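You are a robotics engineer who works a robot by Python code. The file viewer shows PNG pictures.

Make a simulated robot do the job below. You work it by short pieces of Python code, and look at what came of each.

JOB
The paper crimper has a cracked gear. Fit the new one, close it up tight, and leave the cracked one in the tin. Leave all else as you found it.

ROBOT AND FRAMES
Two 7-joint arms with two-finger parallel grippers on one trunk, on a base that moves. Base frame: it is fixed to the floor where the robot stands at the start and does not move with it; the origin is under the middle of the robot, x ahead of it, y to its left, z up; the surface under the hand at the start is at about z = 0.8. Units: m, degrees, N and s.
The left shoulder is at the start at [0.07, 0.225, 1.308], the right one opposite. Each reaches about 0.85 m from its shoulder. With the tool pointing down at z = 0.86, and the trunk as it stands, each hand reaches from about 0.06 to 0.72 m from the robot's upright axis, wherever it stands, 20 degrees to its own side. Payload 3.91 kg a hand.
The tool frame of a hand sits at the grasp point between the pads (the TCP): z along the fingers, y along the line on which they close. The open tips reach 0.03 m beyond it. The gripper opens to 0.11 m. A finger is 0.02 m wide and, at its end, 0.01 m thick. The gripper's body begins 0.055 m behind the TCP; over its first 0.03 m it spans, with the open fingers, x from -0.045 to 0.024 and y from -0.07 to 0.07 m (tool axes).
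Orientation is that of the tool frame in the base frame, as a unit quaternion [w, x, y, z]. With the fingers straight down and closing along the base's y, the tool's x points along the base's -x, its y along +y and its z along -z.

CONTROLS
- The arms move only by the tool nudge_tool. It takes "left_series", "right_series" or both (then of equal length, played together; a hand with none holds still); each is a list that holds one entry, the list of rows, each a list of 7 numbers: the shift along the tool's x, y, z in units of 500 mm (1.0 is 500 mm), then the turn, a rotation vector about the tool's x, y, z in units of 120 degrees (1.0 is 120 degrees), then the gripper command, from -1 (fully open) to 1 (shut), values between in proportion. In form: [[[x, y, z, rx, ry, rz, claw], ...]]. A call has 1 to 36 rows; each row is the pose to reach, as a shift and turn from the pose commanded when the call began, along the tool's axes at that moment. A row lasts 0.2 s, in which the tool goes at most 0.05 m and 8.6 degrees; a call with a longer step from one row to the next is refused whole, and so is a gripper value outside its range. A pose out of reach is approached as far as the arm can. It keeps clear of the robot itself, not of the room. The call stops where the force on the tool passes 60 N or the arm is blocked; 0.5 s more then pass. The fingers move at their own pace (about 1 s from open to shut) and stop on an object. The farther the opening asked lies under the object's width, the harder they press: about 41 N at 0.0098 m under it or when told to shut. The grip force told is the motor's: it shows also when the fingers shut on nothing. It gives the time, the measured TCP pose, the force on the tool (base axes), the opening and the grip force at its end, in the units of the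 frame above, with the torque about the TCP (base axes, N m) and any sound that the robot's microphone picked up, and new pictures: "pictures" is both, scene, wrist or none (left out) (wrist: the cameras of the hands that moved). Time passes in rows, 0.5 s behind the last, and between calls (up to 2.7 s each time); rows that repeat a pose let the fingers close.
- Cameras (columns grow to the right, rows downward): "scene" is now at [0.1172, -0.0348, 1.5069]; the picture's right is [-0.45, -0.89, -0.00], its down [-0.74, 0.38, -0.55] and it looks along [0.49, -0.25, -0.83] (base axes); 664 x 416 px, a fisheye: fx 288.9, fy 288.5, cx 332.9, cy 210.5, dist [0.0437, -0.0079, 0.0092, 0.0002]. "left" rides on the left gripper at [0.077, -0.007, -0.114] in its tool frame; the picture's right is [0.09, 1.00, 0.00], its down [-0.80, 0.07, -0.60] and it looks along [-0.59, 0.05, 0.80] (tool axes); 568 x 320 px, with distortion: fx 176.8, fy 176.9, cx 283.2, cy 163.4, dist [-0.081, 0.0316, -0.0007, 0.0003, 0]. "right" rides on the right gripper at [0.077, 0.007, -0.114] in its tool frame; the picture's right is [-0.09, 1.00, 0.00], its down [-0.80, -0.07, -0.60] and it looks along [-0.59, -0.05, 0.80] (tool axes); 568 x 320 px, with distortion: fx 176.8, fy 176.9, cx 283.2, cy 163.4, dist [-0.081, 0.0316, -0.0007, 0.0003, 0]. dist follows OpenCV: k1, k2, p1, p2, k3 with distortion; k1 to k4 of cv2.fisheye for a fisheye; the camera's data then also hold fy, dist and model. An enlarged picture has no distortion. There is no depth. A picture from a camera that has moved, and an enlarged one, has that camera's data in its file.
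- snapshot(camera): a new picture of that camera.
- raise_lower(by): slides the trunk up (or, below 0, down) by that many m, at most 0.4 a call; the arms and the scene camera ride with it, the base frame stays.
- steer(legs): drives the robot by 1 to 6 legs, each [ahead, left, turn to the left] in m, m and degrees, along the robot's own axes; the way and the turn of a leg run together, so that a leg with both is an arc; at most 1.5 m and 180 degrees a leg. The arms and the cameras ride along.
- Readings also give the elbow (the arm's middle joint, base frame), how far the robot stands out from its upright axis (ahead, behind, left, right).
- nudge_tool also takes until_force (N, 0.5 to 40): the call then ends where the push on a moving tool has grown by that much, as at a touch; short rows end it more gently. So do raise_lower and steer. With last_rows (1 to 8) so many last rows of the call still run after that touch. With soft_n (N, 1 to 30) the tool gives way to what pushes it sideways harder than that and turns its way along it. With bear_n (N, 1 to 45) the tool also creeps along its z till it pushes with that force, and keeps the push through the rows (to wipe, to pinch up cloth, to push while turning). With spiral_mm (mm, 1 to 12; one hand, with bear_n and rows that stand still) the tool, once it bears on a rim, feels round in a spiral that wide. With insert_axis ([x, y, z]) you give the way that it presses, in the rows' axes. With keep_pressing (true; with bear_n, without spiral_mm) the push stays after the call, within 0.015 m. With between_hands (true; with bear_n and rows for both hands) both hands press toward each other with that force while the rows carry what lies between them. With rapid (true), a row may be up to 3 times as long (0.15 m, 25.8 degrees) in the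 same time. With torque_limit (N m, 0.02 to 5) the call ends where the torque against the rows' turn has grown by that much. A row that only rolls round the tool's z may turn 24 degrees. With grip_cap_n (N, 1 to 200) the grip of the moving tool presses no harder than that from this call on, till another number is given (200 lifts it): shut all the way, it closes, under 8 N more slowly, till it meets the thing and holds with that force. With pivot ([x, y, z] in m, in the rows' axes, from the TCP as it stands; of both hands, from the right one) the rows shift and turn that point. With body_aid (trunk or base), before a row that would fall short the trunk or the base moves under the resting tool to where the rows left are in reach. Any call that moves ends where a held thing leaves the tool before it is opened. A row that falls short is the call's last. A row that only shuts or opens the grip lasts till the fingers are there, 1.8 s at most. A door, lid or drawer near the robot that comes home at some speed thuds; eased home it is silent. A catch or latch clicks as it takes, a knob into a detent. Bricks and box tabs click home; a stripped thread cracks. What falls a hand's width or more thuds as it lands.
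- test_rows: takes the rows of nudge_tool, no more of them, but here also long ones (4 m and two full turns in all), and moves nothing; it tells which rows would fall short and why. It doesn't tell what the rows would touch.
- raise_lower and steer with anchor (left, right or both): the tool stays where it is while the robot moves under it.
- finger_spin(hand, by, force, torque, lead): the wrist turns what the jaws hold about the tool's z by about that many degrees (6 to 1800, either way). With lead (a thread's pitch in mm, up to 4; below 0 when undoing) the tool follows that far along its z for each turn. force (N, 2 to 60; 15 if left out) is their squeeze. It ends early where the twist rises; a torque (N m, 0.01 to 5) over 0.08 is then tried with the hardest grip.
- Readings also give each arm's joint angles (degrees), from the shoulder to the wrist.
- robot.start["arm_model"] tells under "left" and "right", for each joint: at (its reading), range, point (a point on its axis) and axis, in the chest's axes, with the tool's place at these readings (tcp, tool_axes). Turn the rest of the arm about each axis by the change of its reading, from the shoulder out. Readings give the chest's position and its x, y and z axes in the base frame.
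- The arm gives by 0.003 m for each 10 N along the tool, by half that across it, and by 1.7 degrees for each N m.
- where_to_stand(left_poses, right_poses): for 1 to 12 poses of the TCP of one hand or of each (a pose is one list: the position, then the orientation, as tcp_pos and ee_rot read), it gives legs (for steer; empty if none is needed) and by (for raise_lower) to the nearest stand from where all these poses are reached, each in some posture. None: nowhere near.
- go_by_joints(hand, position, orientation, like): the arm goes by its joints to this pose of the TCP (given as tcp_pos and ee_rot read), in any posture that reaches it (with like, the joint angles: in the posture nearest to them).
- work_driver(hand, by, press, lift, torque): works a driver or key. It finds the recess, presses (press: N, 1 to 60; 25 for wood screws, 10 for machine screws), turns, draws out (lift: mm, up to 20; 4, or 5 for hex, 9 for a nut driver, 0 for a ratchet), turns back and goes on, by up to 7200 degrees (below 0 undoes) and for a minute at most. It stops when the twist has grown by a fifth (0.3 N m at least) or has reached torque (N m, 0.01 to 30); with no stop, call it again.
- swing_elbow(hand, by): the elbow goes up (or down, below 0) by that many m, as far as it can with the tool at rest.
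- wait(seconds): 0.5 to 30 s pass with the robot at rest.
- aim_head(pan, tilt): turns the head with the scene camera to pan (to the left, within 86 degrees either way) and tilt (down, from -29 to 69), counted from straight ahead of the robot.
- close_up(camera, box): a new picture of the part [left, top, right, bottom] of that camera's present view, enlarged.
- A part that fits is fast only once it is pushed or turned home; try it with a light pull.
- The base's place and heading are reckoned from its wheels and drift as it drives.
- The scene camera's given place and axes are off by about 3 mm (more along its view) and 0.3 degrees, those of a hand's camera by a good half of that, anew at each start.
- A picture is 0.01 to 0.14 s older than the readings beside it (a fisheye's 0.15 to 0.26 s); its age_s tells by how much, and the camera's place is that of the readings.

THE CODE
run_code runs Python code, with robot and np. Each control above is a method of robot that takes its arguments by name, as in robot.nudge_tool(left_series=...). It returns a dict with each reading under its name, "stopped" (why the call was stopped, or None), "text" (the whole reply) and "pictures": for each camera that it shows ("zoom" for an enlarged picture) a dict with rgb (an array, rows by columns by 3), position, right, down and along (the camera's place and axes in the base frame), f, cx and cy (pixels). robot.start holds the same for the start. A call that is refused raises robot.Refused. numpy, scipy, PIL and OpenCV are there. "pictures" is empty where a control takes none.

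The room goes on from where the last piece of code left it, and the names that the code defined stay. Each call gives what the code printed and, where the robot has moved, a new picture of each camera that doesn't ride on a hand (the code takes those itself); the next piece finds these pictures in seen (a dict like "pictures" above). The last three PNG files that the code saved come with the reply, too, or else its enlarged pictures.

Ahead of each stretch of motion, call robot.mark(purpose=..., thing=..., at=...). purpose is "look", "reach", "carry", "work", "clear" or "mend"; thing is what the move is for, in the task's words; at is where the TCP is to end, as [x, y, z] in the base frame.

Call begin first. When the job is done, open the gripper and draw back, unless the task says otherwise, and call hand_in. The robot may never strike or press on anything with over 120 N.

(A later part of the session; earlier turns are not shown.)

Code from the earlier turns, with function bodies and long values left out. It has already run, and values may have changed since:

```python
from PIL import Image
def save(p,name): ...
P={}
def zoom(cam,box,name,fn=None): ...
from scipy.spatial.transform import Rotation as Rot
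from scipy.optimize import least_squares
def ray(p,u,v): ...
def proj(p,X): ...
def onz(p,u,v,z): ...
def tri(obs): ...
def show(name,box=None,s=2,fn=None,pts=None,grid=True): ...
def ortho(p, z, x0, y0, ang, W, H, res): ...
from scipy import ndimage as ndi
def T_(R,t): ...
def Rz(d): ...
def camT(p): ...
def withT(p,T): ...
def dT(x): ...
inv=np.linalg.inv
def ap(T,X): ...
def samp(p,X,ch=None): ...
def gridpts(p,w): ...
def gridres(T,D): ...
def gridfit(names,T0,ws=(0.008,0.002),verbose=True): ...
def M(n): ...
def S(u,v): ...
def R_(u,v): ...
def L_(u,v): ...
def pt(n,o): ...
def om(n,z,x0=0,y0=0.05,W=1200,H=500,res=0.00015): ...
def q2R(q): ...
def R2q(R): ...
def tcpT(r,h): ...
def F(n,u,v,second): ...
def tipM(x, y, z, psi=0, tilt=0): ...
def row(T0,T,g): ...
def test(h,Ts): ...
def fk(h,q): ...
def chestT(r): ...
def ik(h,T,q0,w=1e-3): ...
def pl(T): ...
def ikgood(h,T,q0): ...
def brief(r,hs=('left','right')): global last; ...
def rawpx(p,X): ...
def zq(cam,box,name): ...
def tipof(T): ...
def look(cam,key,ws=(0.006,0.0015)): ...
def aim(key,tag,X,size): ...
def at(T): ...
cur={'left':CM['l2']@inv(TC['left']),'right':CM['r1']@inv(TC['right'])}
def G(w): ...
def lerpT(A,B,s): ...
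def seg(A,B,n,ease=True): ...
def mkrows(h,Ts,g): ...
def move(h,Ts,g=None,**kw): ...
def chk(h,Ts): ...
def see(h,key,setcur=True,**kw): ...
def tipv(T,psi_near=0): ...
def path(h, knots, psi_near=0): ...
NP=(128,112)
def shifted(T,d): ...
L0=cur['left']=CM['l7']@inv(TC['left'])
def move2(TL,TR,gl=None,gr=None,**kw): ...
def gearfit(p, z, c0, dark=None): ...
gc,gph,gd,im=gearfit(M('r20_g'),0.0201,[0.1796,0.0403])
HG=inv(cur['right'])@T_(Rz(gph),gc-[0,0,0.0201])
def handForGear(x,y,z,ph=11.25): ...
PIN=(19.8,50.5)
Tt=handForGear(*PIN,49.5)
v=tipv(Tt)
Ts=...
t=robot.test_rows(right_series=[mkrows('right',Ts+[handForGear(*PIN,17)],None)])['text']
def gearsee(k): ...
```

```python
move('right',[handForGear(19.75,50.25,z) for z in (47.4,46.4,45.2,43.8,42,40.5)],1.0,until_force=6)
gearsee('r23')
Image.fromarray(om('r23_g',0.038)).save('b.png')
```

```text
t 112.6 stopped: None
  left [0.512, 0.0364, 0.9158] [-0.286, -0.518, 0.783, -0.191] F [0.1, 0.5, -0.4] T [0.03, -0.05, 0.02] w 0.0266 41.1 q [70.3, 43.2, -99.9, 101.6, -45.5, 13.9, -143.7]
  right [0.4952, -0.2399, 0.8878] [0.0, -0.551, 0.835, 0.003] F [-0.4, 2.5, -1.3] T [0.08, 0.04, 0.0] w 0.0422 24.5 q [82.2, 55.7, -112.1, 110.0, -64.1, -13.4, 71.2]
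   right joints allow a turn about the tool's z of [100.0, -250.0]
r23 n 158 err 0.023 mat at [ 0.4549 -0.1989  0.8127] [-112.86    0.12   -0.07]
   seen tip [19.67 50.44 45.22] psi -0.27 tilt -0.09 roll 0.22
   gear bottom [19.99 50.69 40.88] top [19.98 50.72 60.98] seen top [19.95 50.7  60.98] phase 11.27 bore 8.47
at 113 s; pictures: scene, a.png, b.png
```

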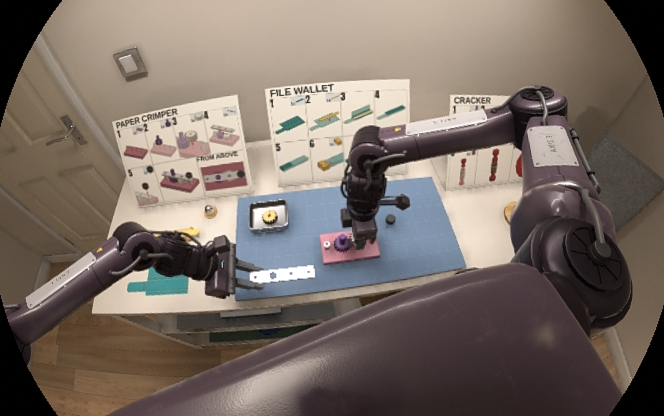

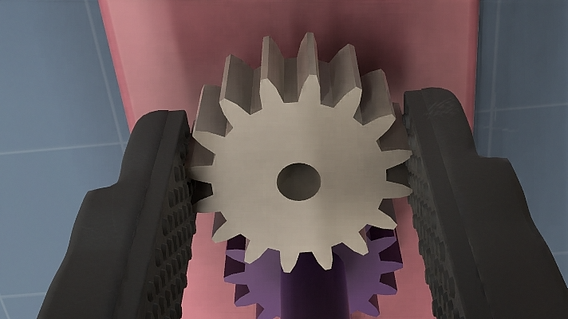

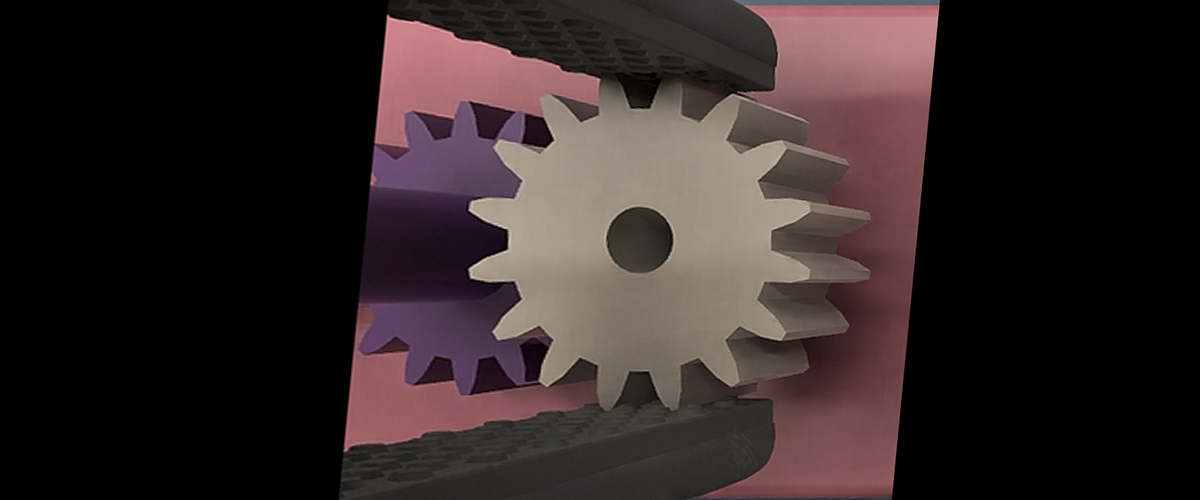

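```python
robot.mark(purpose='work',thing="new gear",at=at(handForGear(*PIN,18)))
move('right',[handForGear(19.65,50.45,z) for z in (39.3,37.8,36,33,29,25,22,20,18.8,17.8,16.8,15.8)],1.0,until_force=7)
gearsee('r24')
Image.fromarray(om('r24_g',0.038)).save('b.png')
```

```text
t 115.5 stopped: stopped in row 12 (right hand): the force on the tool changed by as much as was asked; the commanded pose now lies on the row's line, as far along as the tool got
  left [0.5119, 0.0361, 0.9158] [-0.286, -0.518, 0.783, -0.191] F [0.1, 0.1, -1.1] T [0.04, -0.07, 0.0] w 0.0266 40.6 q [70.3, 43.2, -99.9, 101.6, -45.5, 13.9, -143.7]
  right [0.4957, -0.2379, 0.8638] [-0.001, -0.55, 0.835, 0.002] F [0.0, -1.1, -0.2] T [-0.01, 0.03, 0.0] w 0.0422 25.0 q [79.2, 54.1, -112.7, 107.1, -61.3, -14.9, 69.8]
   right joints allow a turn about the tool's z of [110.0, -250.0]
   stopped in row 12 (right hand) the force on the tool changed by as much as was asked; the commanded pose now lies on the row's line, as far along as the tool got
r24 n 146 err 0.026 mat at [ 0.4546 -0.1989  0.8112] [-112.85   -0.04    0.06]
   seen tip [19.35 50.56 22.39] psi -0.33 tilt 0.03 roll 0.12
   gear bottom [19.68 50.82 18.05] top [19.63 50.81 38.15] seen top [19.86 49.07 38.15] phase 10.62 bore 12.41
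at 116 s; pictures: scene, a.png, b.png
```

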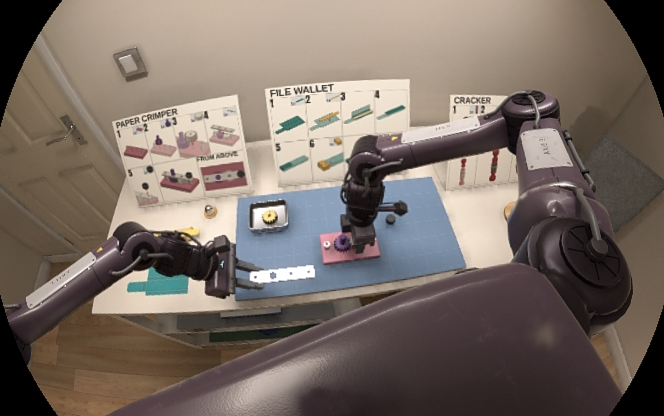

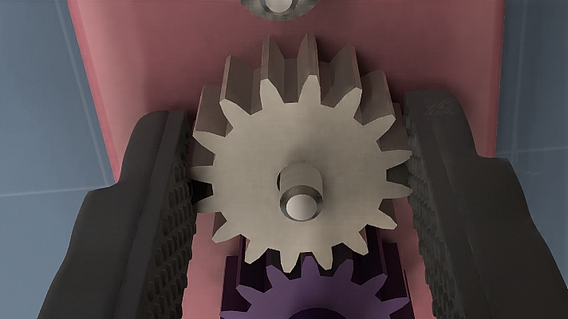

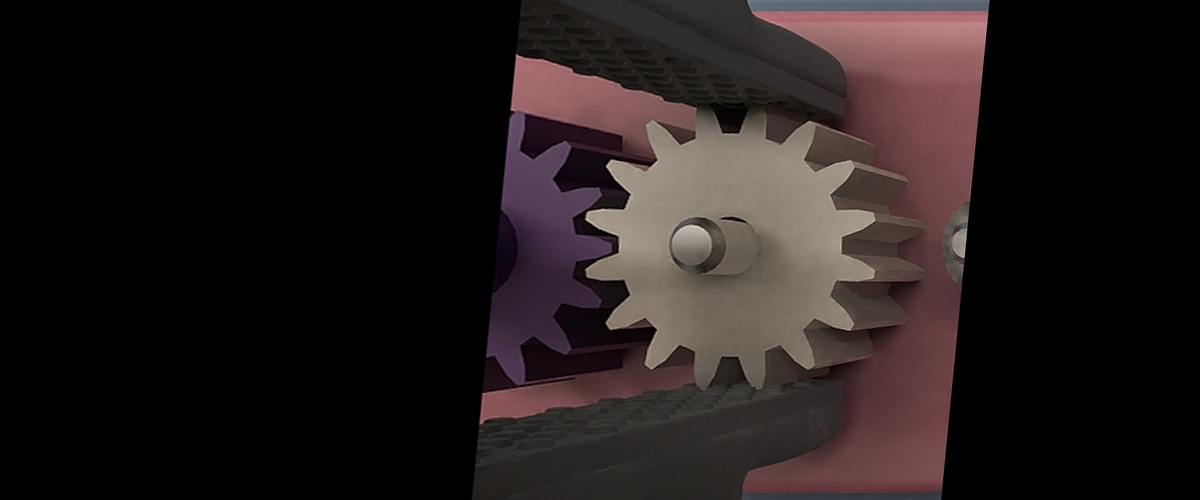

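```python
def circfit(p,T,c0,r0,res=0.00005,sign=1,dr=0.0012):
    # edge circle on the plane z=0 of frame T near c0; bright outside if sign=1
    q=withT(p,inv(T)@camT(p));c=np.array(c0,float);r=r0
    for it in range(3):
        th=np.radians(np.arange(0,360,4));rs=r+np.arange(-dr,dr,res)
        X=np.zeros((len(th),len(rs),3));X[...,0]=c[0]+rs*np.cos(th)[:,None];X[...,1]=c[1]+rs*np.sin(th)[:,None]
        V=samp(q,X);ok=~np.isnan(V).any((1,2))
        if ok.sum()<20: return None
        g=ndi.gaussian_filter1d(np.nan_to_num(V).mean(2),2,axis=1,order=1)*sign
        k=g.argmax(1);pts=X[np.arange(len(th)),k,:2][ok]
        s=least_squares(lambda x:(np.hypot(*(pts-x[:2]).T)-x[2])*1000,[*c,r],loss='cauchy',f_scale=0.05,x_scale=0.001);c=s.x[:2];r=s.x[2];dr=max(dr*0.6,0.0005)
    return c,r,np.median(abs(s.fun))
HOLES=[(-0.06,0.0033),(-0.02,0.0086),(0.02,0.0044),(0.06,0.0033)]
def barholes(name,TB):
    out=[]
    for x,r_ in HOLES:
        o=circfit(M(name),TB,[x,0],r_);out.append(o)
        if o: print('   ',name,(o[0]*1000).round(2),'d',round(o[1]*2000,2),'e',round(o[2],2))
    return out
TB0=T_(Rz(0.33),[-0.0003,0.0508,0.045])
barholes('l7_w',TB0);barholes('s2_c',TB0)
HB=inv(L0)@TB0
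def barsee(kl,ks):
    T=see('left',kl);TB=T@HB;c=TB[:3,3]*1000;look('scene',ks)
    aim(kl,'w',c+[5,0,0],165);aim(ks,'w',c,140)
    a=barholes(kl+'_w',TB);b=barholes(ks+'_w',TB);Xs=[]
    for oa,ob in zip(a,b):
        if oa and ob:
            Xs.append(pt('  hole',[(M(n),*proj(M(n),ap(TB,[*o[0],0]))) for n,o in ((kl+'_w',oa),(ks+'_w',ob))]))
    print('  predicted',[(ap(TB,[x,0,0])*1000).round(1) for x,_ in HOLES])
    save(P[kl+'_w'],'a.png');save(P[ks+'_w'],'b.png');return Xs
barsee('l10','s8');
```

```text
l7_w [-60.08   0.33] d 6.83 e 0.05
    l7_w [-19.89   0.14] d 17.41 e 0.07
    l7_w [20.04  0.05] d 8.93 e 0.05
    l7_w [60.02 -0.04] d 7.19 e 0.17
    s2_c [-60.15   0.42] d 7.04 e 0.06
    s2_c [-20.06   0.3 ] d 17.43 e 0.06
    s2_c [19.92  0.2 ] d 8.96 e 0.05
    s2_c [59.98  0.21] d 7.28 e 0.11
l10 n 172 err 0.014 mat at [ 0.4552 -0.202   0.8124] [-113.05   -0.14   -0.25]
   seen tip [-220.2   -40.87   80.1 ] psi -0.13 tilt 40.20 roll 0.04
s8 n 352 err 0.032 mat at [ 0.4613 -0.2052  0.8128] [-112.9    -0.27   -0.35]
    l10_w [-60.13   0.32] d 6.78 e 0.04
    l10_w [-20.1    0.28] d 17.18 e 0.04
    l10_w [19.83  0.22] d 8.88 e 0.05
    l10_w [59.81  0.23] d 6.87 e 0.05
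    s8_w [-60.42   0.71] d 6.99 e 0.0
    s8_w [-20.4    0.64] d 17.36 e 0.03
    s8_w [19.63  0.6 ] d 8.98 e 0.01
    s8_w [59.6   0.53] d 6.99 e 0.04
  hole [-231.2  -40.7   97.8] [0.0, 0.0]
  hole [-191.3  -40.8   97.8] [0.1, 0.1]
  hole [-151.4  -40.9   97.8] [0.1, 0.1]
  hole [-111.4  -41.    97.9] [0.1, 0.1]
  predicted [array([-231. ,  -41.1,   97. ]), array([-191. ,  -41.2,   97.2]), array([-151. ,  -41.2,   97.4]), array([-111. ,  -41.3,   97.6])]
at 116 s; pictures: a.png, b.png
```

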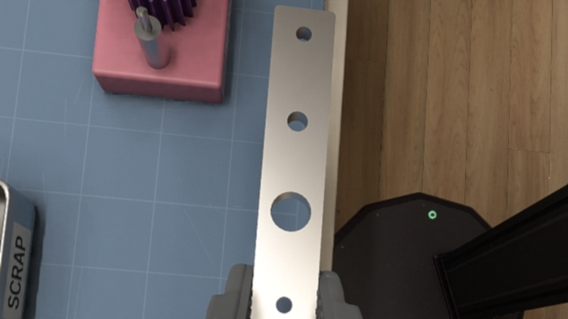

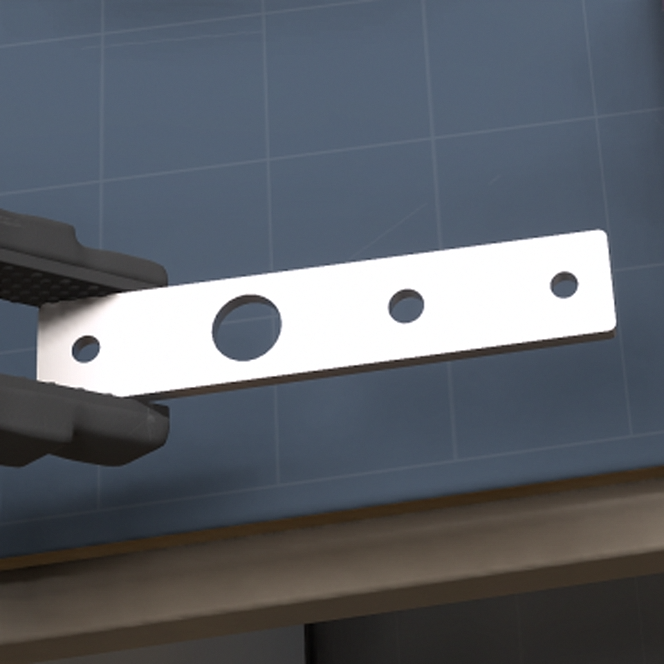

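```python
HB=inv(cur['left'])@T_(Rz(-0.14)@Rot.from_euler('y',-0.12,degrees=True).as_matrix(),[-0.17125,-0.0409,0.0976])
def handForBar(x,y,z,yaw=0,pitch=0): return T_(Rz(yaw)@Rot.from_euler('y',-pitch,degrees=True).as_matrix(),np.array([x,y,z])/1000)@inv(HB)
T0=cur['right']
robot.mark(purpose='clear',thing="new gear",at=at(shifted(T0,[0,0,48])))
move('right',[T0]+[shifted(T0,[0,0,d]) for d in (7,25,48)],G(54))
Tt=handForBar(-0.25,50.5,79.5,0.1);v=tipv(Tt);print(v)
TL=path('left',[(1,-219.5,-40.5,80,0,40.2),(3,-208,-33,80,0,40.2),(10,-66,42,76,v[3],v[4]),(11,v[0]-6,v[1]-3,73,v[3],v[4]),(12,v[0]-1.5,v[1]-.7,69,v[3],v[4]),(13,v[0]-.3,v[1]-.1,65.5,v[3],v[4])])+[handForBar(-0.25,50.5,80.5,0.1),Tt]
TR=path('right',[(1,26,54,79,7,0),(2,43,64,82,15,0),(6,116,105,78,48,0),(9,126,111,66,73,0),(13,127.6,112.1,42,105,0),(15,127.6,112.1,34,115,0)])
robot.mark(purpose='carry',thing="paper crimper's top bar",at=at(handForBar(-0.25,50.5,45)))
move2(TL,TR,1.0,G(44))
barsee('l11','s9')
see('right','r25');aim('r25','n',[*NP,20],60)
Image.fromarray(om(aim('s9','c',[0,50,38],150),0.039)).save('c.png')
```

```text
t 117.2 stopped: None
  left [0.5122, 0.0363, 0.9157] [-0.286, -0.518, 0.783, -0.191] F [-0.8, -0.3, -0.4] T [0.01, 0.02, -0.01] w 0.0266 41.3 q [70.3, 43.2, -99.9, 101.6, -45.5, 13.9, -143.7]
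  right [0.4946, -0.2392, 0.9119] [-0.001, -0.55, 0.835, 0.002] F [0.5, 1.0, 0.8] T [0.02, 0.0, -0.03] w 0.0545 0.2 q [83.9, 57.4, -109.4, 113.1, -68.5, -12.3, 73.1]
   right joints allow a turn about the tool's z of [100.0, -250.0]
[-49.2367  50.3288  62.1031   0.1135  40.0764]
every row is in reach
t 120.5 stopped: None
  left [0.5302, -0.1579, 0.8972] [-0.286, -0.518, 0.783, -0.191] F [0.7, 0.6, -0.3] T [0.05, -0.04, 0.01] w 0.0266 41.1 q [68.2, 8.1, -98.7, 73.7, -44.1, 11.5, -136.0]
  right [0.5099, -0.3622, 0.8745] [-0.001, 1.0, 0.02, -0.002] F [0.0, -0.4, -0.2] T [-0.05, 0.04, 0.02] w 0.0447 0.0 q [89.2, 66.0, -122.2, 99.4, -57.5, -5.5, -64.3]
   left joints allow a turn about the tool's z of [80.0, -340.0]
   right joints allow a turn about the tool's z of [240.0, -110.0]
l11 n 208 err 0.017 mat at [ 0.456  -0.2016  0.8115] [-113.05   -0.11   -0.07]
   seen tip [-49.32  51.78  62.56] psi -0.11 tilt 40.20 roll 0.03
s9 n 320 err 0.032 mat at [ 0.4613 -0.205   0.8128] [-112.9    -0.25   -0.36]
    l11_w [-59.95   0.  ] d 6.68 e 0.05
    l11_w [-20.01  -0.02] d 17.11 e 0.05
    l11_w [20.    0.01] d 8.88 e 0.05
    l11_w [60.02  0.01] d 6.9 e 0.05
    s9_w [-59.33   0.79] d 6.98 e 0.05
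    s9_w [-19.29   0.8 ] d 17.33 e 0.04
    s9_w [20.8   0.84] d 8.97 e 0.04
    s9_w [60.85  0.84] d 6.98 e 0.05
  hole [-60.1  52.   81. ] [0.4, 0.4]
  hole [-20.1  52.   80.5] [0.5, 0.5]
  hole [20.  52.  80.2] [0.5, 0.5]
  hole [60.1 52.  80.2] [0.5, 0.5]
  predicted [array([-60.4,  51.9,  79.9]), array([-20.4,  51.8,  80. ]), array([19.6, 51.7, 80.1]), array([59.6, 51.6, 80.2])]
r25 n 178 err 0.018 mat at [ 0.455 -0.203  0.812] [-112.84   -0.04   -0.02]
   seen tip [128.84 112.56  34.01] psi 115.04 tilt -0.18 roll -0.22
at 120 s; pictures: scene, a.png, b.png, c.png
```

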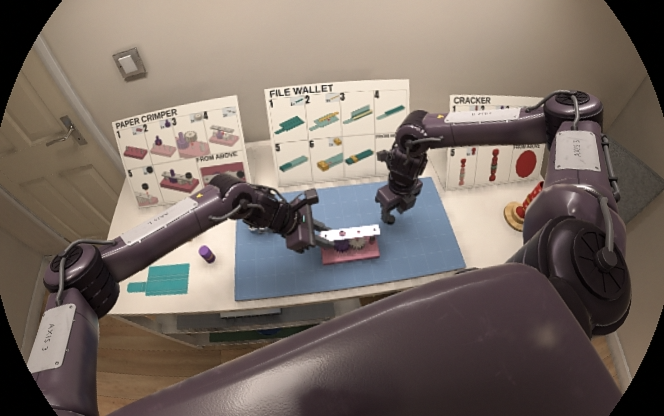

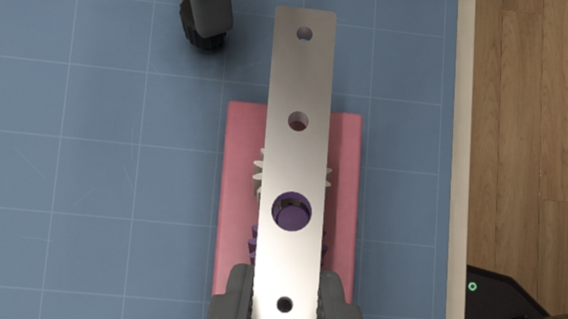

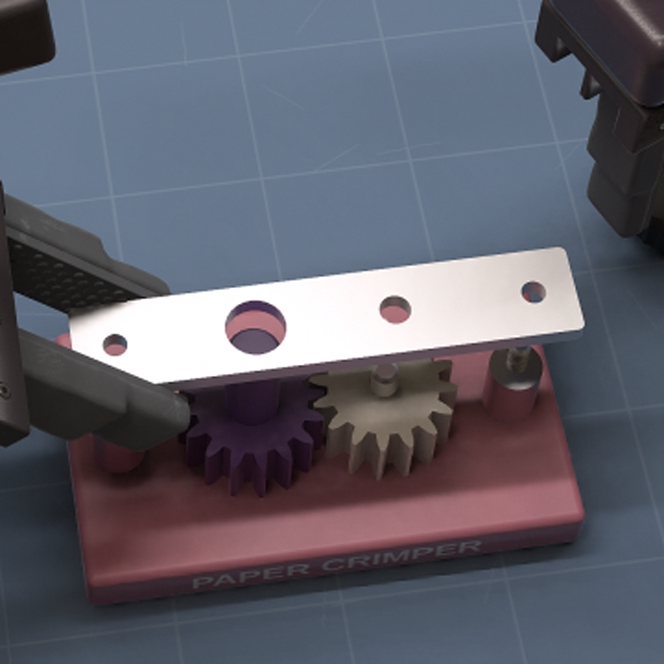

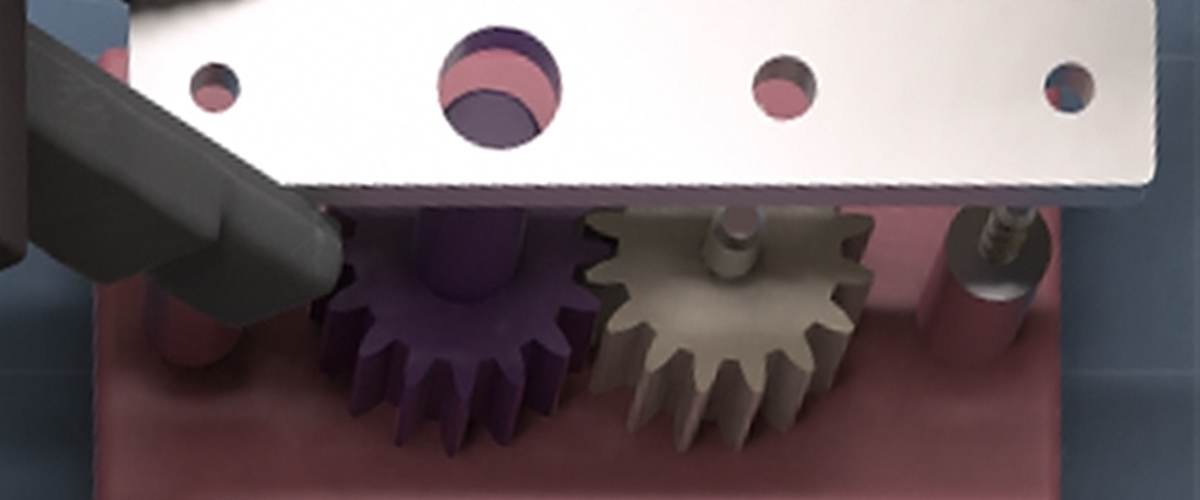

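```python
move('left',[handForBar(-0.4,50.65,z,0.0,0.05) for z in (79,77.5,76,74.5,72,68,64,61.5,60.5)],1.0,until_force=6)
barsee('l12','s10')
Image.fromarray(np.vstack([om(n,0.018,0,0.05,1200,620,0.00015) for n in ('s6_c',aim('s10','c',[0,50,38],150))])).save('c.png')
```

```text
t 122.6 stopped: None
  left [0.5302, -0.157, 0.8774] [-0.285, -0.523, 0.781, -0.19] F [0.3, 0.2, -0.6] T [0.02, 0.02, -0.01] w 0.0266 40.9 q [66.5, 7.1, -100.0, 71.1, -42.4, 11.6, -137.3]
  right [0.5099, -0.3621, 0.8746] [-0.002, 1.0, 0.017, -0.002] F [0.5, 0.4, -0.5] T [0.01, -0.02, 0.0] w 0.0447 0.0 q [89.2, 66.0, -122.2, 99.5, -57.5, -5.5, -64.1]
   left joints allow a turn about the tool's z of [70.0, -320.0]
l12 n 178 err 0.018 mat at [ 0.4573 -0.2006  0.8109] [-112.98   -0.11    0.01]
   seen tip [-49.66  51.14  42.2 ] psi 0.36 tilt 40.10 roll 0.14
s10 n 325 err 0.032 mat at [ 0.4614 -0.2051  0.8128] [-112.9    -0.25   -0.35]
    l12_w [-59.96  -0.09] d 6.74 e 0.05
    l12_w [-19.85  -0.08] d 17.25 e 0.1
    l12_w [20.03 -0.03] d 8.83 e 0.05
    l12_w [60.   -0.01] d 6.84 e 0.05
    s10_w [-60.14  -0.07] d 6.99 e 0.05
    s10_w [-19.98  -0.03] d 17.57 e 0.09
    s10_w [19.95 -0.01] d 9.01 e 0.04
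    s10_w [60.01  0.03] d 6.98 e 0.04
  hole [-60.7  51.1  59.7] [0.1, 0.1]
  hole [-20.6  51.3  59.8] [0.0, 0.0]
  hole [19.3 51.6 59.7] [0.0, 0.0]
  hole [59.3 51.9 59.7] [0.0, 0.0]
  predicted [array([-60.7,  51.2,  59.6]), array([-20.7,  51.4,  59.6]), array([19.3, 51.7, 59.6]), array([59.3, 51.9, 59.6])]
at 123 s; pictures: scene, a.png, b.png, c.png
```

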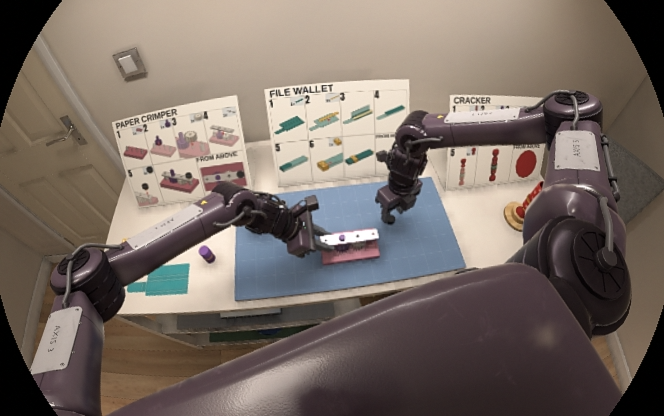

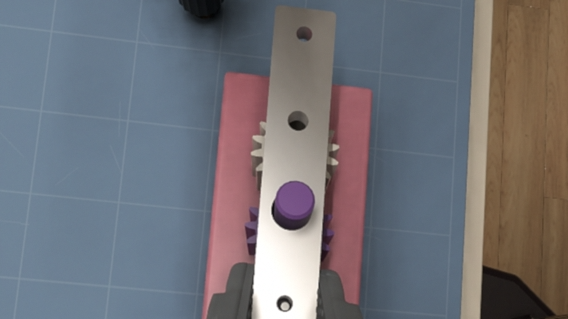

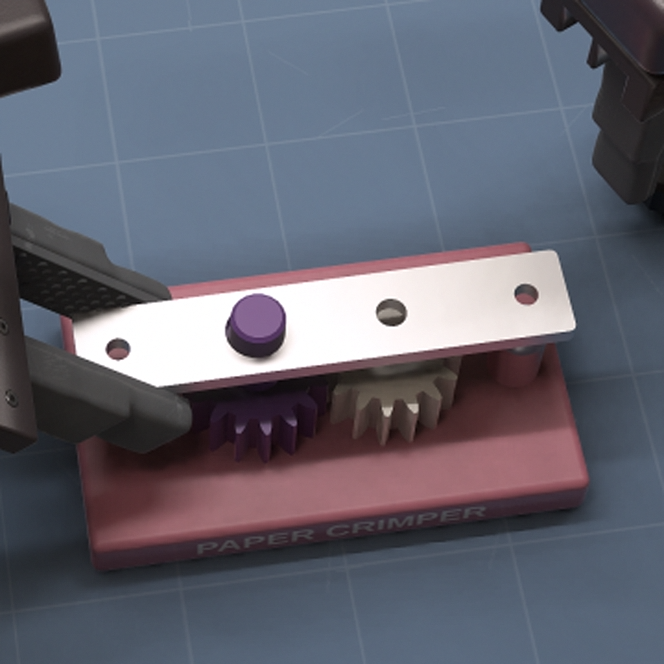

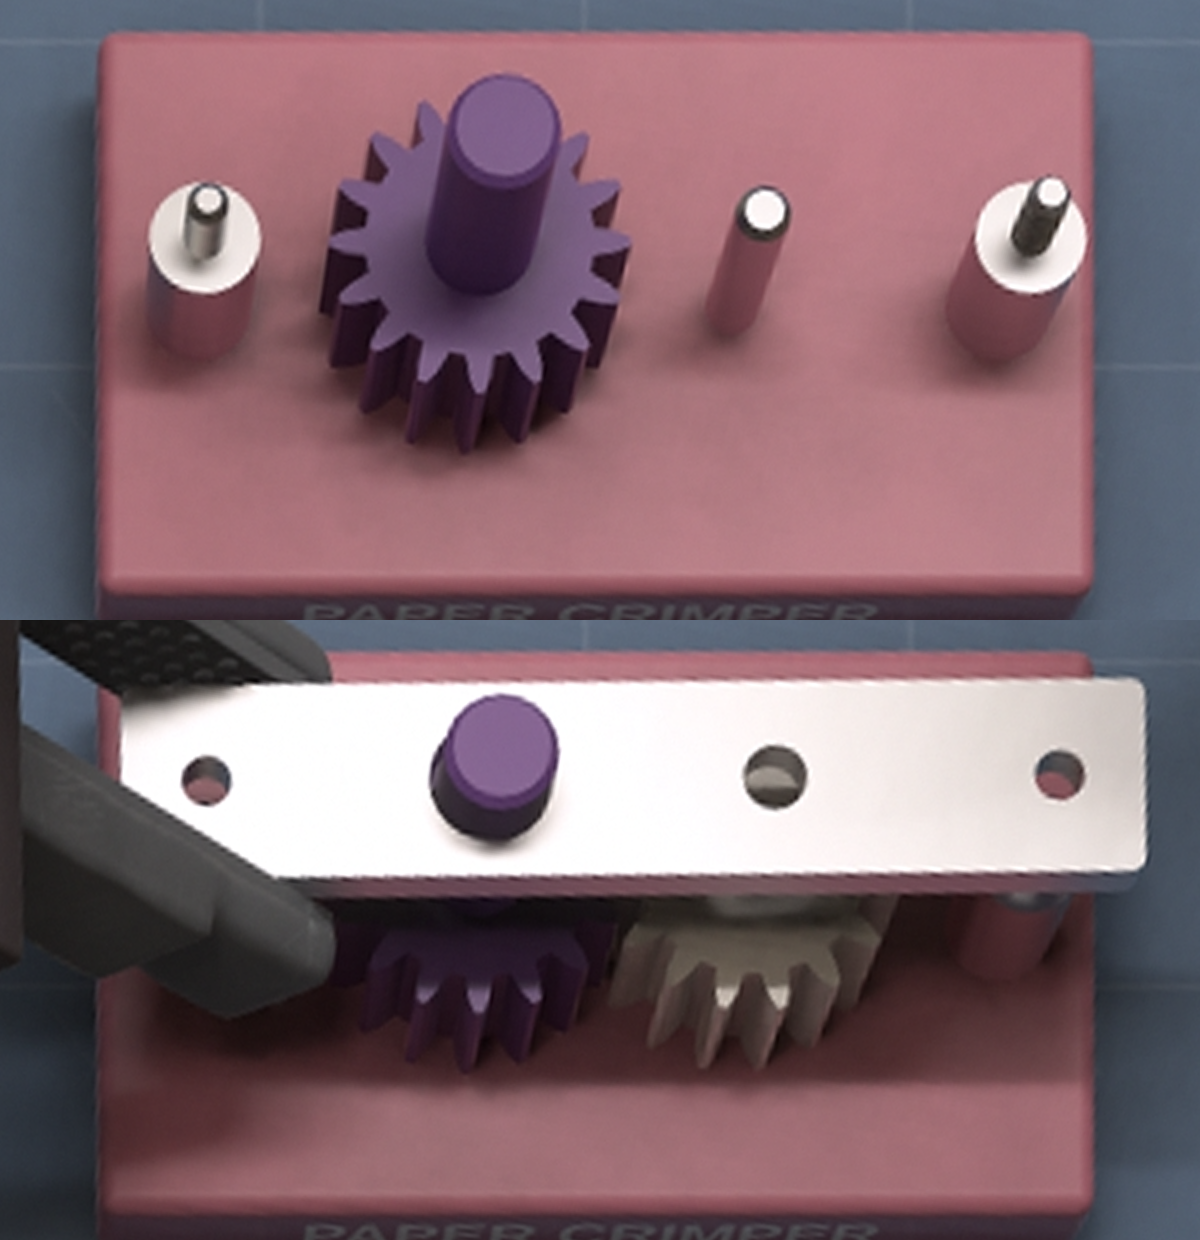

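```python
move('left',[handForBar(-0.35,50.7,z,0.08,0.0) for z in (59.4,58.6,57.5,56,54.5,53,51.5,49.5,47.5,46.2,45.2,44.4,43.6)],1.0,until_force=5)
barsee('l13','s11');
Image.fromarray(np.vstack([om(n,0.045,H=400) for n in ('s2_c','s11_w','l13_w')])).save('c.png')
```

```text
t 125.4 stopped: None
  left [0.5284, -0.1575, 0.8642] [-0.285, -0.519, 0.783, -0.19] F [-0.2, 0.9, 1.6] T [0.02, -0.01, 0.01] w 0.0266 41.1 q [65.5, 5.8, -101.2, 68.3, -41.5, 12.6, -138.8]
  right [0.5098, -0.362, 0.8748] [-0.002, 1.0, 0.017, -0.002] F [-0.2, -0.3, -0.5] T [-0.03, 0.02, 0.03] w 0.0447 0.0 q [89.2, 66.0, -122.2, 99.5, -57.5, -5.5, -64.1]
   left joints allow a turn about the tool's z of [70.0, -300.0]
l13 n 155 err 0.018 mat at [ 0.457  -0.2024  0.8104] [-113.08   -0.16   -0.08]
   seen tip [-48.86  50.49  27.98] psi -0.18 tilt 40.02 roll 0.21
s11 n 325 err 0.032 mat at [ 0.4613 -0.205   0.8129] [-112.89   -0.25   -0.36]
    l13_w [-59.92   0.04] d 6.63 e 0.05
    l13_w [-19.84   0.01] d 17.42 e 0.09
    l13_w [19.9   0.11] d 8.88 e 0.05
    l13_w [60.01  0.25] d 7.33 e 0.12
    s11_w [-60.1   -0.47] d 6.96 e 0.05
    s11_w [-20.1   -0.39] d 17.38 e 0.09
    s11_w [19.89 -0.31] d 9.07 e 0.05
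    s11_w [59.93 -0.36] d 6.96 e 0.05
  hole [-59.8  50.6  44.6] [0.1, 0.1]
  hole [-19.8  50.4  45. ] [0.2, 0.2]
  hole [20.2 50.4 44.9] [0.1, 0.1]
  hole [60.3 50.3 44.9] [0.2, 0.2]
  predicted [array([-59.9,  50.7,  45.4]), array([-19.9,  50.5,  45.3]), array([20.1, 50.4, 45.3]), array([60.1, 50.2, 45.3])]
at 125 s; pictures: scene, a.png, b.png, c.png
```

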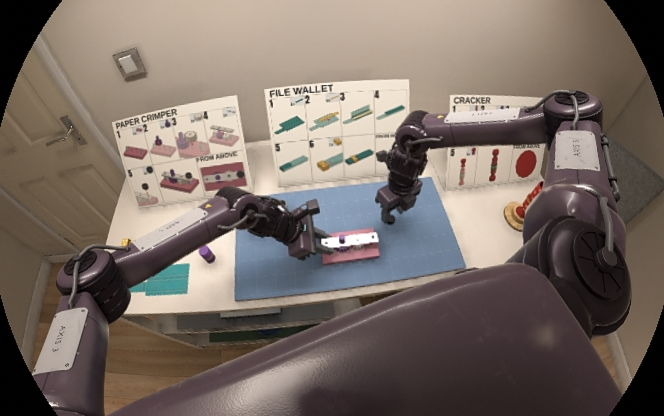

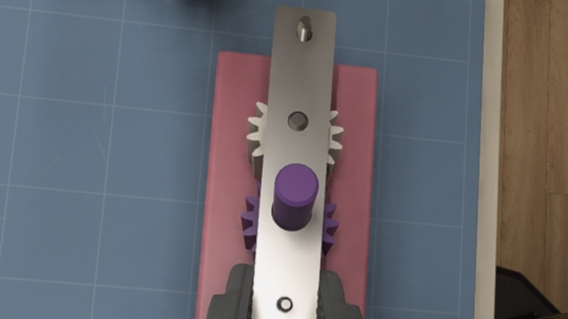

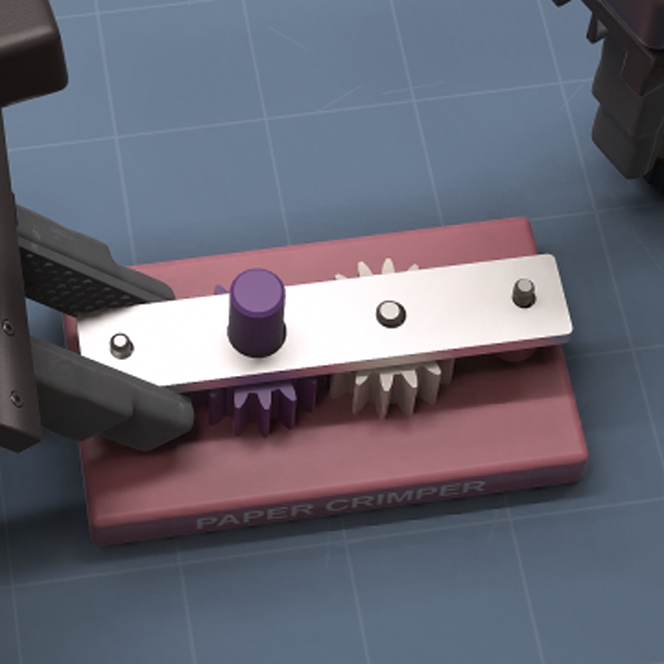

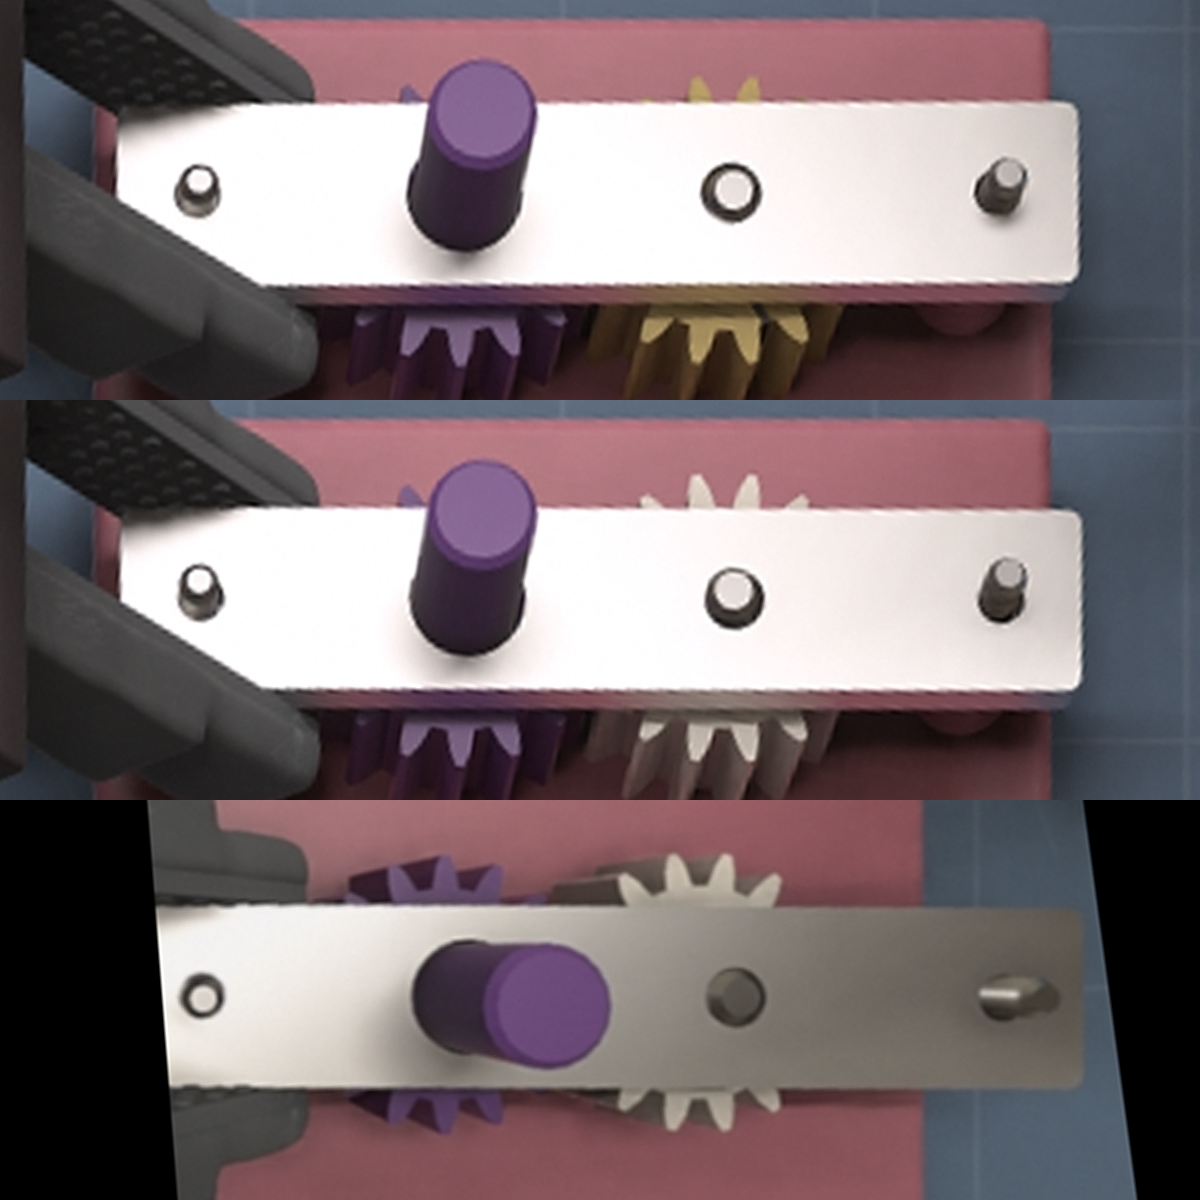

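```python
aim('l13','n',[55,50,50],50);aim('s11','n',[60,50,50],50)
Image.fromarray(np.vstack([np.hstack([(om(n,0.022,0.1277,0.1121,400,400,0.0001)*1.5).clip(0,255).astype(np.uint8) for n in ('s6_n','r12_n','r25_n')]),
 np.hstack([om(n,0.0525,0.0598,0.0505,400,400,0.00005) for n in ('s11_n','l13_n','l7_n')])])).save('a.png')
```

```text
at 125 s; pictures: a.png
```

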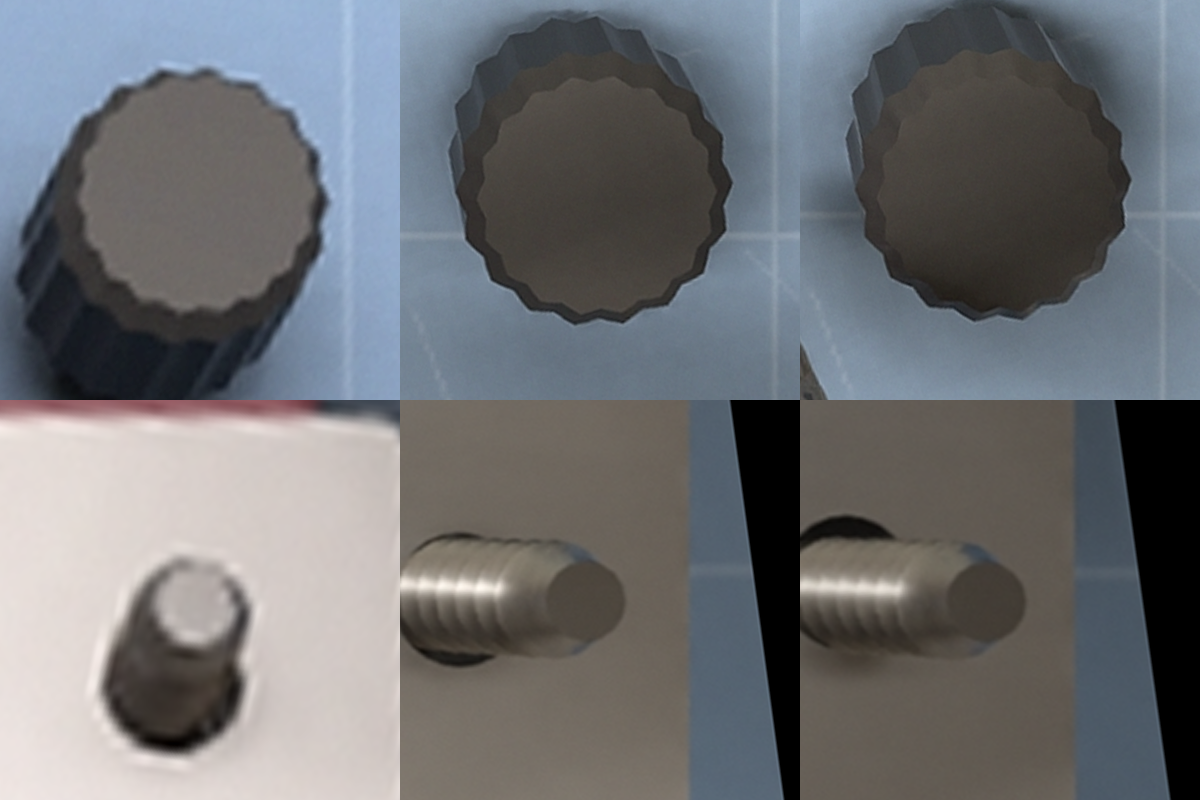

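```python
robot.mark(purpose='reach',thing="paper crimper's thumb nut",at=at(tipM(127.4,112.7,5.5,124,0)))
Ts=[tipM(128.2,112.6,28,118,0),tipM(127.7,112.7,18,122,0),tipM(127.6,112.7,10,124,0),tipM(127.6,112.7,6.5,124,0),tipM(127.6,112.7,5.5,124,0)]
move('right',Ts,G(38))
see('right','r26');aim('r26','n',[*NP,20],60);save(P['r26_n'],'a.png')
```

```text
t 126.7 stopped: None
  left [0.5284, -0.1575, 0.8642] [-0.285, -0.519, 0.783, -0.19] F [-1.1, 1.1, 1.6] T [0.01, -0.03, 0.01] w 0.0266 40.8 q [65.5, 5.8, -101.2, 68.3, -41.5, 12.6, -138.8]
  right [0.5106, -0.3621, 0.847] [0.0, 0.995, 0.097, 0.0] F [-0.3, 0.1, -0.2] T [-0.03, 0.01, -0.02] w 0.0379 0.0 q [85.8, 63.0, -123.7, 96.0, -52.7, -5.7, -73.5]
   right joints allow a turn about the tool's z of [250.0, -100.0]
r26 n 128 err 0.016 mat at [ 0.4555 -0.2032  0.812 ] [-112.84   -0.01    0.04]
   seen tip [126.45 113.19   5.64] psi 124.12 tilt 0.01 roll -0.19
at 127 s; pictures: scene, a.png
```

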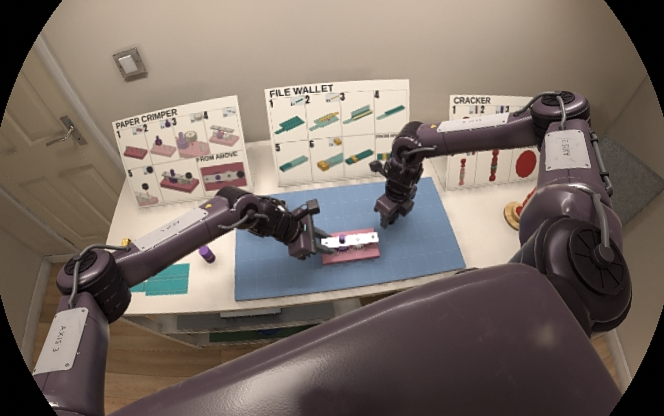

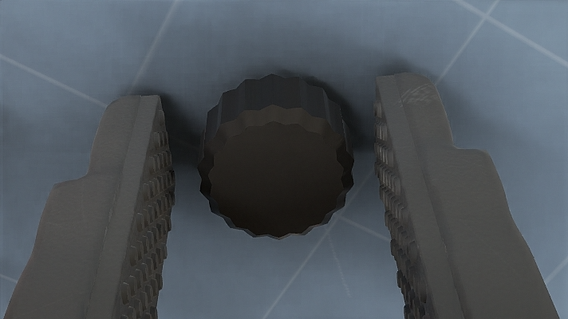

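```python
T=tipM(127.1,112.85,5.6,124.1,0)
move('right',[T,T],[G(34),1.0],grip_cap_n=22)
see('right','r27');aim('r27','n',[*NP,20],60)
Image.fromarray(np.hstack([(om(n,0.022,0.1274,0.1127,640,640,0.00005)*2.5).clip(0,255).astype(np.uint8) for n in ('r26_n','r27_n')])).save('a.png')
```

```text
t 127.8 stopped: None
  left [0.5284, -0.1575, 0.8642] [-0.285, -0.519, 0.783, -0.19] F [0.4, 1.0, 3.4] T [0.02, 0.0, 0.01] w 0.0266 41.3 q [65.5, 5.8, -101.2, 68.2, -41.5, 12.6, -138.8]
  right [0.5108, -0.3609, 0.8475] [0.0, 0.995, 0.097, 0.002] F [-0.1, -0.6, 0.6] T [-0.07, -0.03, 0.01] w 0.0268 20.2 q [85.7, 63.3, -123.7, 96.2, -52.5, -5.9, -73.8]
   right joints allow a turn about the tool's z of [250.0, -100.0]
r27 n 134 err 0.016 mat at [ 0.4551 -0.2031  0.811 ] [-112.9    -0.21   -0.01]
   seen tip [127.63 112.58   5.46] psi 124.17 tilt 0.16 roll -0.20
at 128 s; pictures: scene, a.png
```

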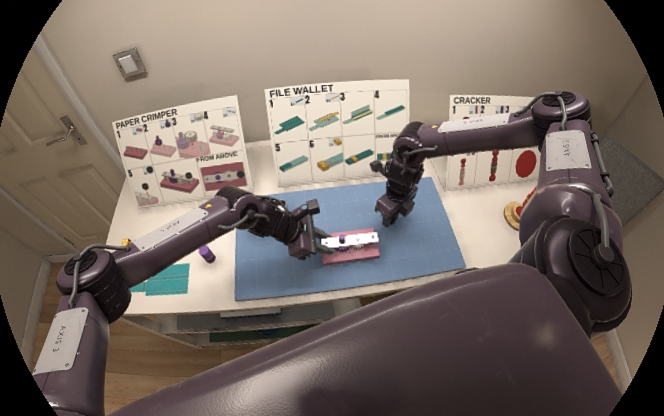

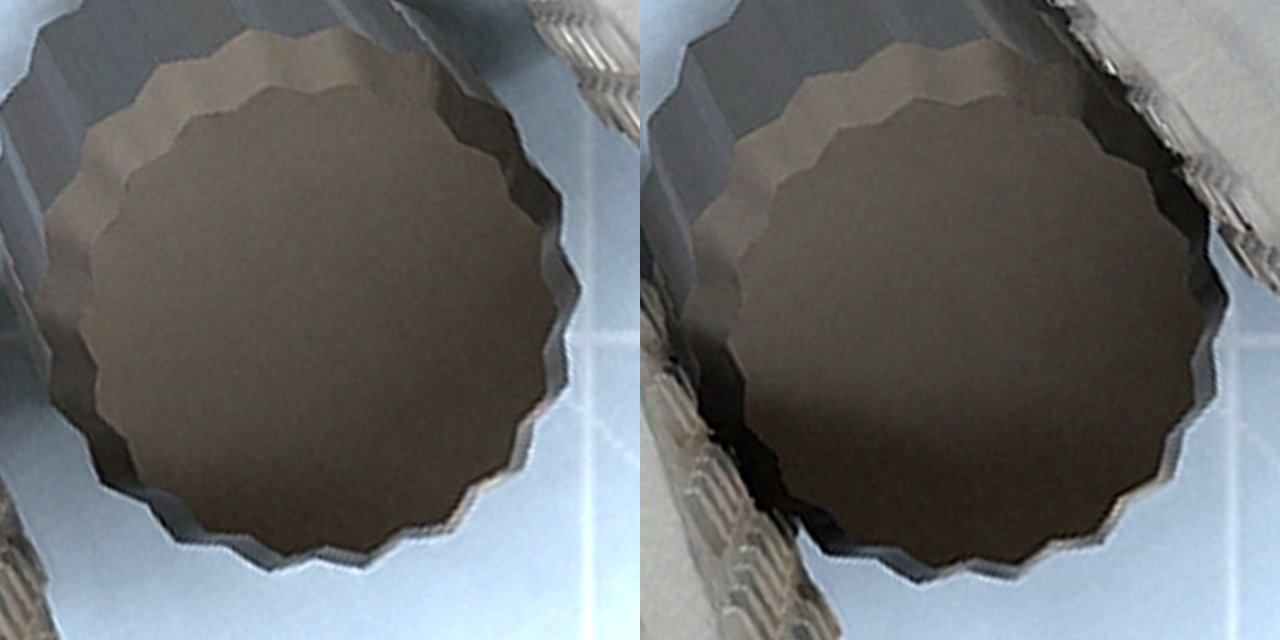

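```python
HN=inv(cur['right'])@T_(Rz(124.17),[0.12775,0.11215,0])
def handForNut(x,y,z,psi): return T_(Rz(psi),np.array([x,y,z])/1000)@inv(HN)
STUD=(59.65,50.5)
Tt=handForNut(*STUD,56,140);v=tipv(Tt,140)
robot.mark(purpose='carry',thing="paper crimper's thumb nut",at=at(handForNut(*STUD,49.5,140)))
Ts=path('right',[(1,127.5,112.5,15,124.5,0),(2,124,109,38,126,0),(3,114,100,60,129,0),(4,95,83,72,133,0),(5,74,64,74,137,0),(6,v[0]+4,v[1]+3.6,71,139.3,v[4]),(7,v[0]+.7,v[1]+.6,66,140,v[4])],124)+[handForNut(*STUD,57.3,140),Tt]
t=robot.test_rows(right_series=[mkrows('right',Ts,None)])['text'];print(t);assert 'short' not in t
move('right',Ts,1.0)
def nutsee(k,kl=None):
    T=see('right',k);N=T@HN;print('   nut bottom',(N[:3,3]*1000).round(2),'axis deg',np.degrees(N[:2,2]).round(2));aim(k,'n',ap(N,[0,0,0.015])*1000,60);save(P[k+'_n'],'a.png')
    if kl:
        see('left',kl,setcur=False);save(P[aim(kl,'n',[50,50,55],60)],'b.png')
nutsee('r28','l14')
```

```text
every row is in reach
t 129.9 stopped: None
  left [0.5284, -0.1576, 0.8642] [-0.285, -0.519, 0.783, -0.19] F [0.0, -0.8, 3.0] T [0.01, -0.02, -0.02] w 0.0266 41.0 q [65.5, 5.7, -101.2, 68.2, -41.5, 12.6, -138.8]
  right [0.4798, -0.2747, 0.9019] [0.0, 0.972, 0.234, 0.003] F [-0.2, 0.8, -0.9] T [-0.01, -0.01, 0.0] w 0.0267 19.2 q [90.3, 62.7, -120.0, 114.6, -62.2, -12.3, -72.0]
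   right joints allow a turn about the tool's z of [250.0, -100.0]
r28 n 197 err 0.015 mat at [ 0.4552 -0.2039  0.8118] [-112.74   -0.06   -0.07]
   seen tip [59.3  50.87 60.81] psi 139.83 tilt 0.28 roll 0.03
   nut bottom [59.54 50.52 55.35] axis deg [-0.06 -0.26]
l14 n 154 err 0.018 mat at [ 0.4569 -0.2025  0.8105] [-113.07   -0.14   -0.05]
   seen tip [-48.84  50.57  27.96] psi -0.14 tilt 40.03 roll 0.15
at 130 s; pictures: scene, a.png, b.png
```

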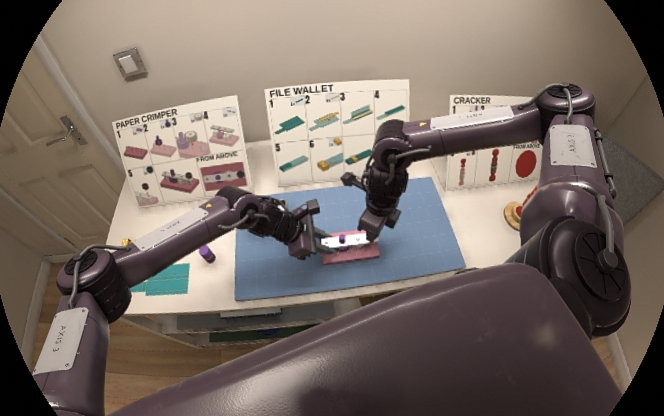

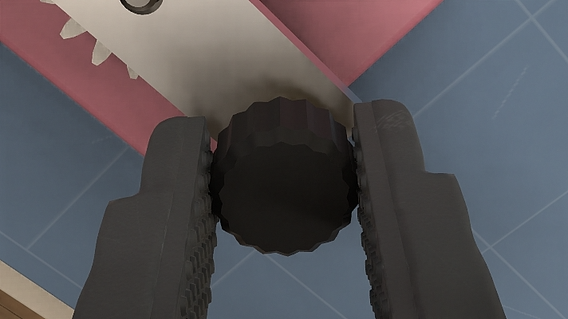

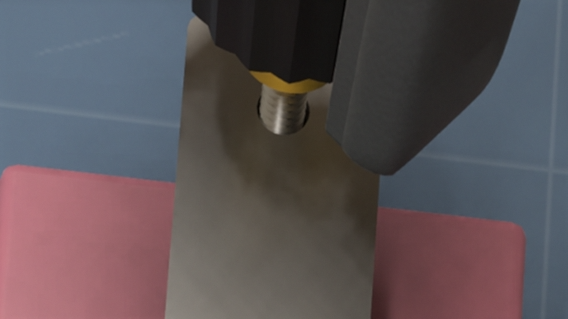

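```python
move('right',[handForNut(59.6,50.5,z,139.85) for z in (54,52.6,51.6,50.7,49.9,49.1,48.3,47.5,46.8)],1.0,until_force=4)
nutsee('r29','l15')
```

```text
t 131.8 stopped: stopped in row 7 (right hand): the force on the tool changed by as much as was asked; the commanded pose now lies on the row's line, as far along as the tool got
  left [0.5285, -0.1578, 0.8642] [-0.285, -0.52, 0.783, -0.189] F [0.4, 0.3, -0.3] T [0.04, -0.03, -0.01] w 0.0266 40.9 q [65.5, 5.6, -101.2, 68.1, -41.6, 12.6, -138.7]
  right [0.4793, -0.2749, 0.8966] [-0.003, 0.973, 0.233, 0.001] F [-0.2, 1.3, -0.5] T [0.02, -0.02, -0.03] w 0.0267 19.5 q [89.4, 62.4, -120.1, 113.6, -61.3, -12.0, -72.8]
   right joints allow a turn about the tool's z of [250.0, -100.0]
   stopped in row 7 (right hand) the force on the tool changed by as much as was asked; the commanded pose now lies on the row's line, as far along as the tool got
r29 n 186 err 0.014 mat at [ 0.4553 -0.2041  0.8115] [-112.84   -0.1    -0.06]
   seen tip [59.77 50.69 54.52] psi 139.83 tilt 0.07 roll -0.44
   nut bottom [60.   50.29 49.06] axis deg [0.08 0.24]
l15 n 161 err 0.018 mat at [ 0.4569 -0.2025  0.8104] [-113.07   -0.14   -0.05]
   seen tip [-48.68  50.66  27.97] psi -0.13 tilt 39.97 roll 0.22
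at 132 s; pictures: scene, a.png, b.png
```

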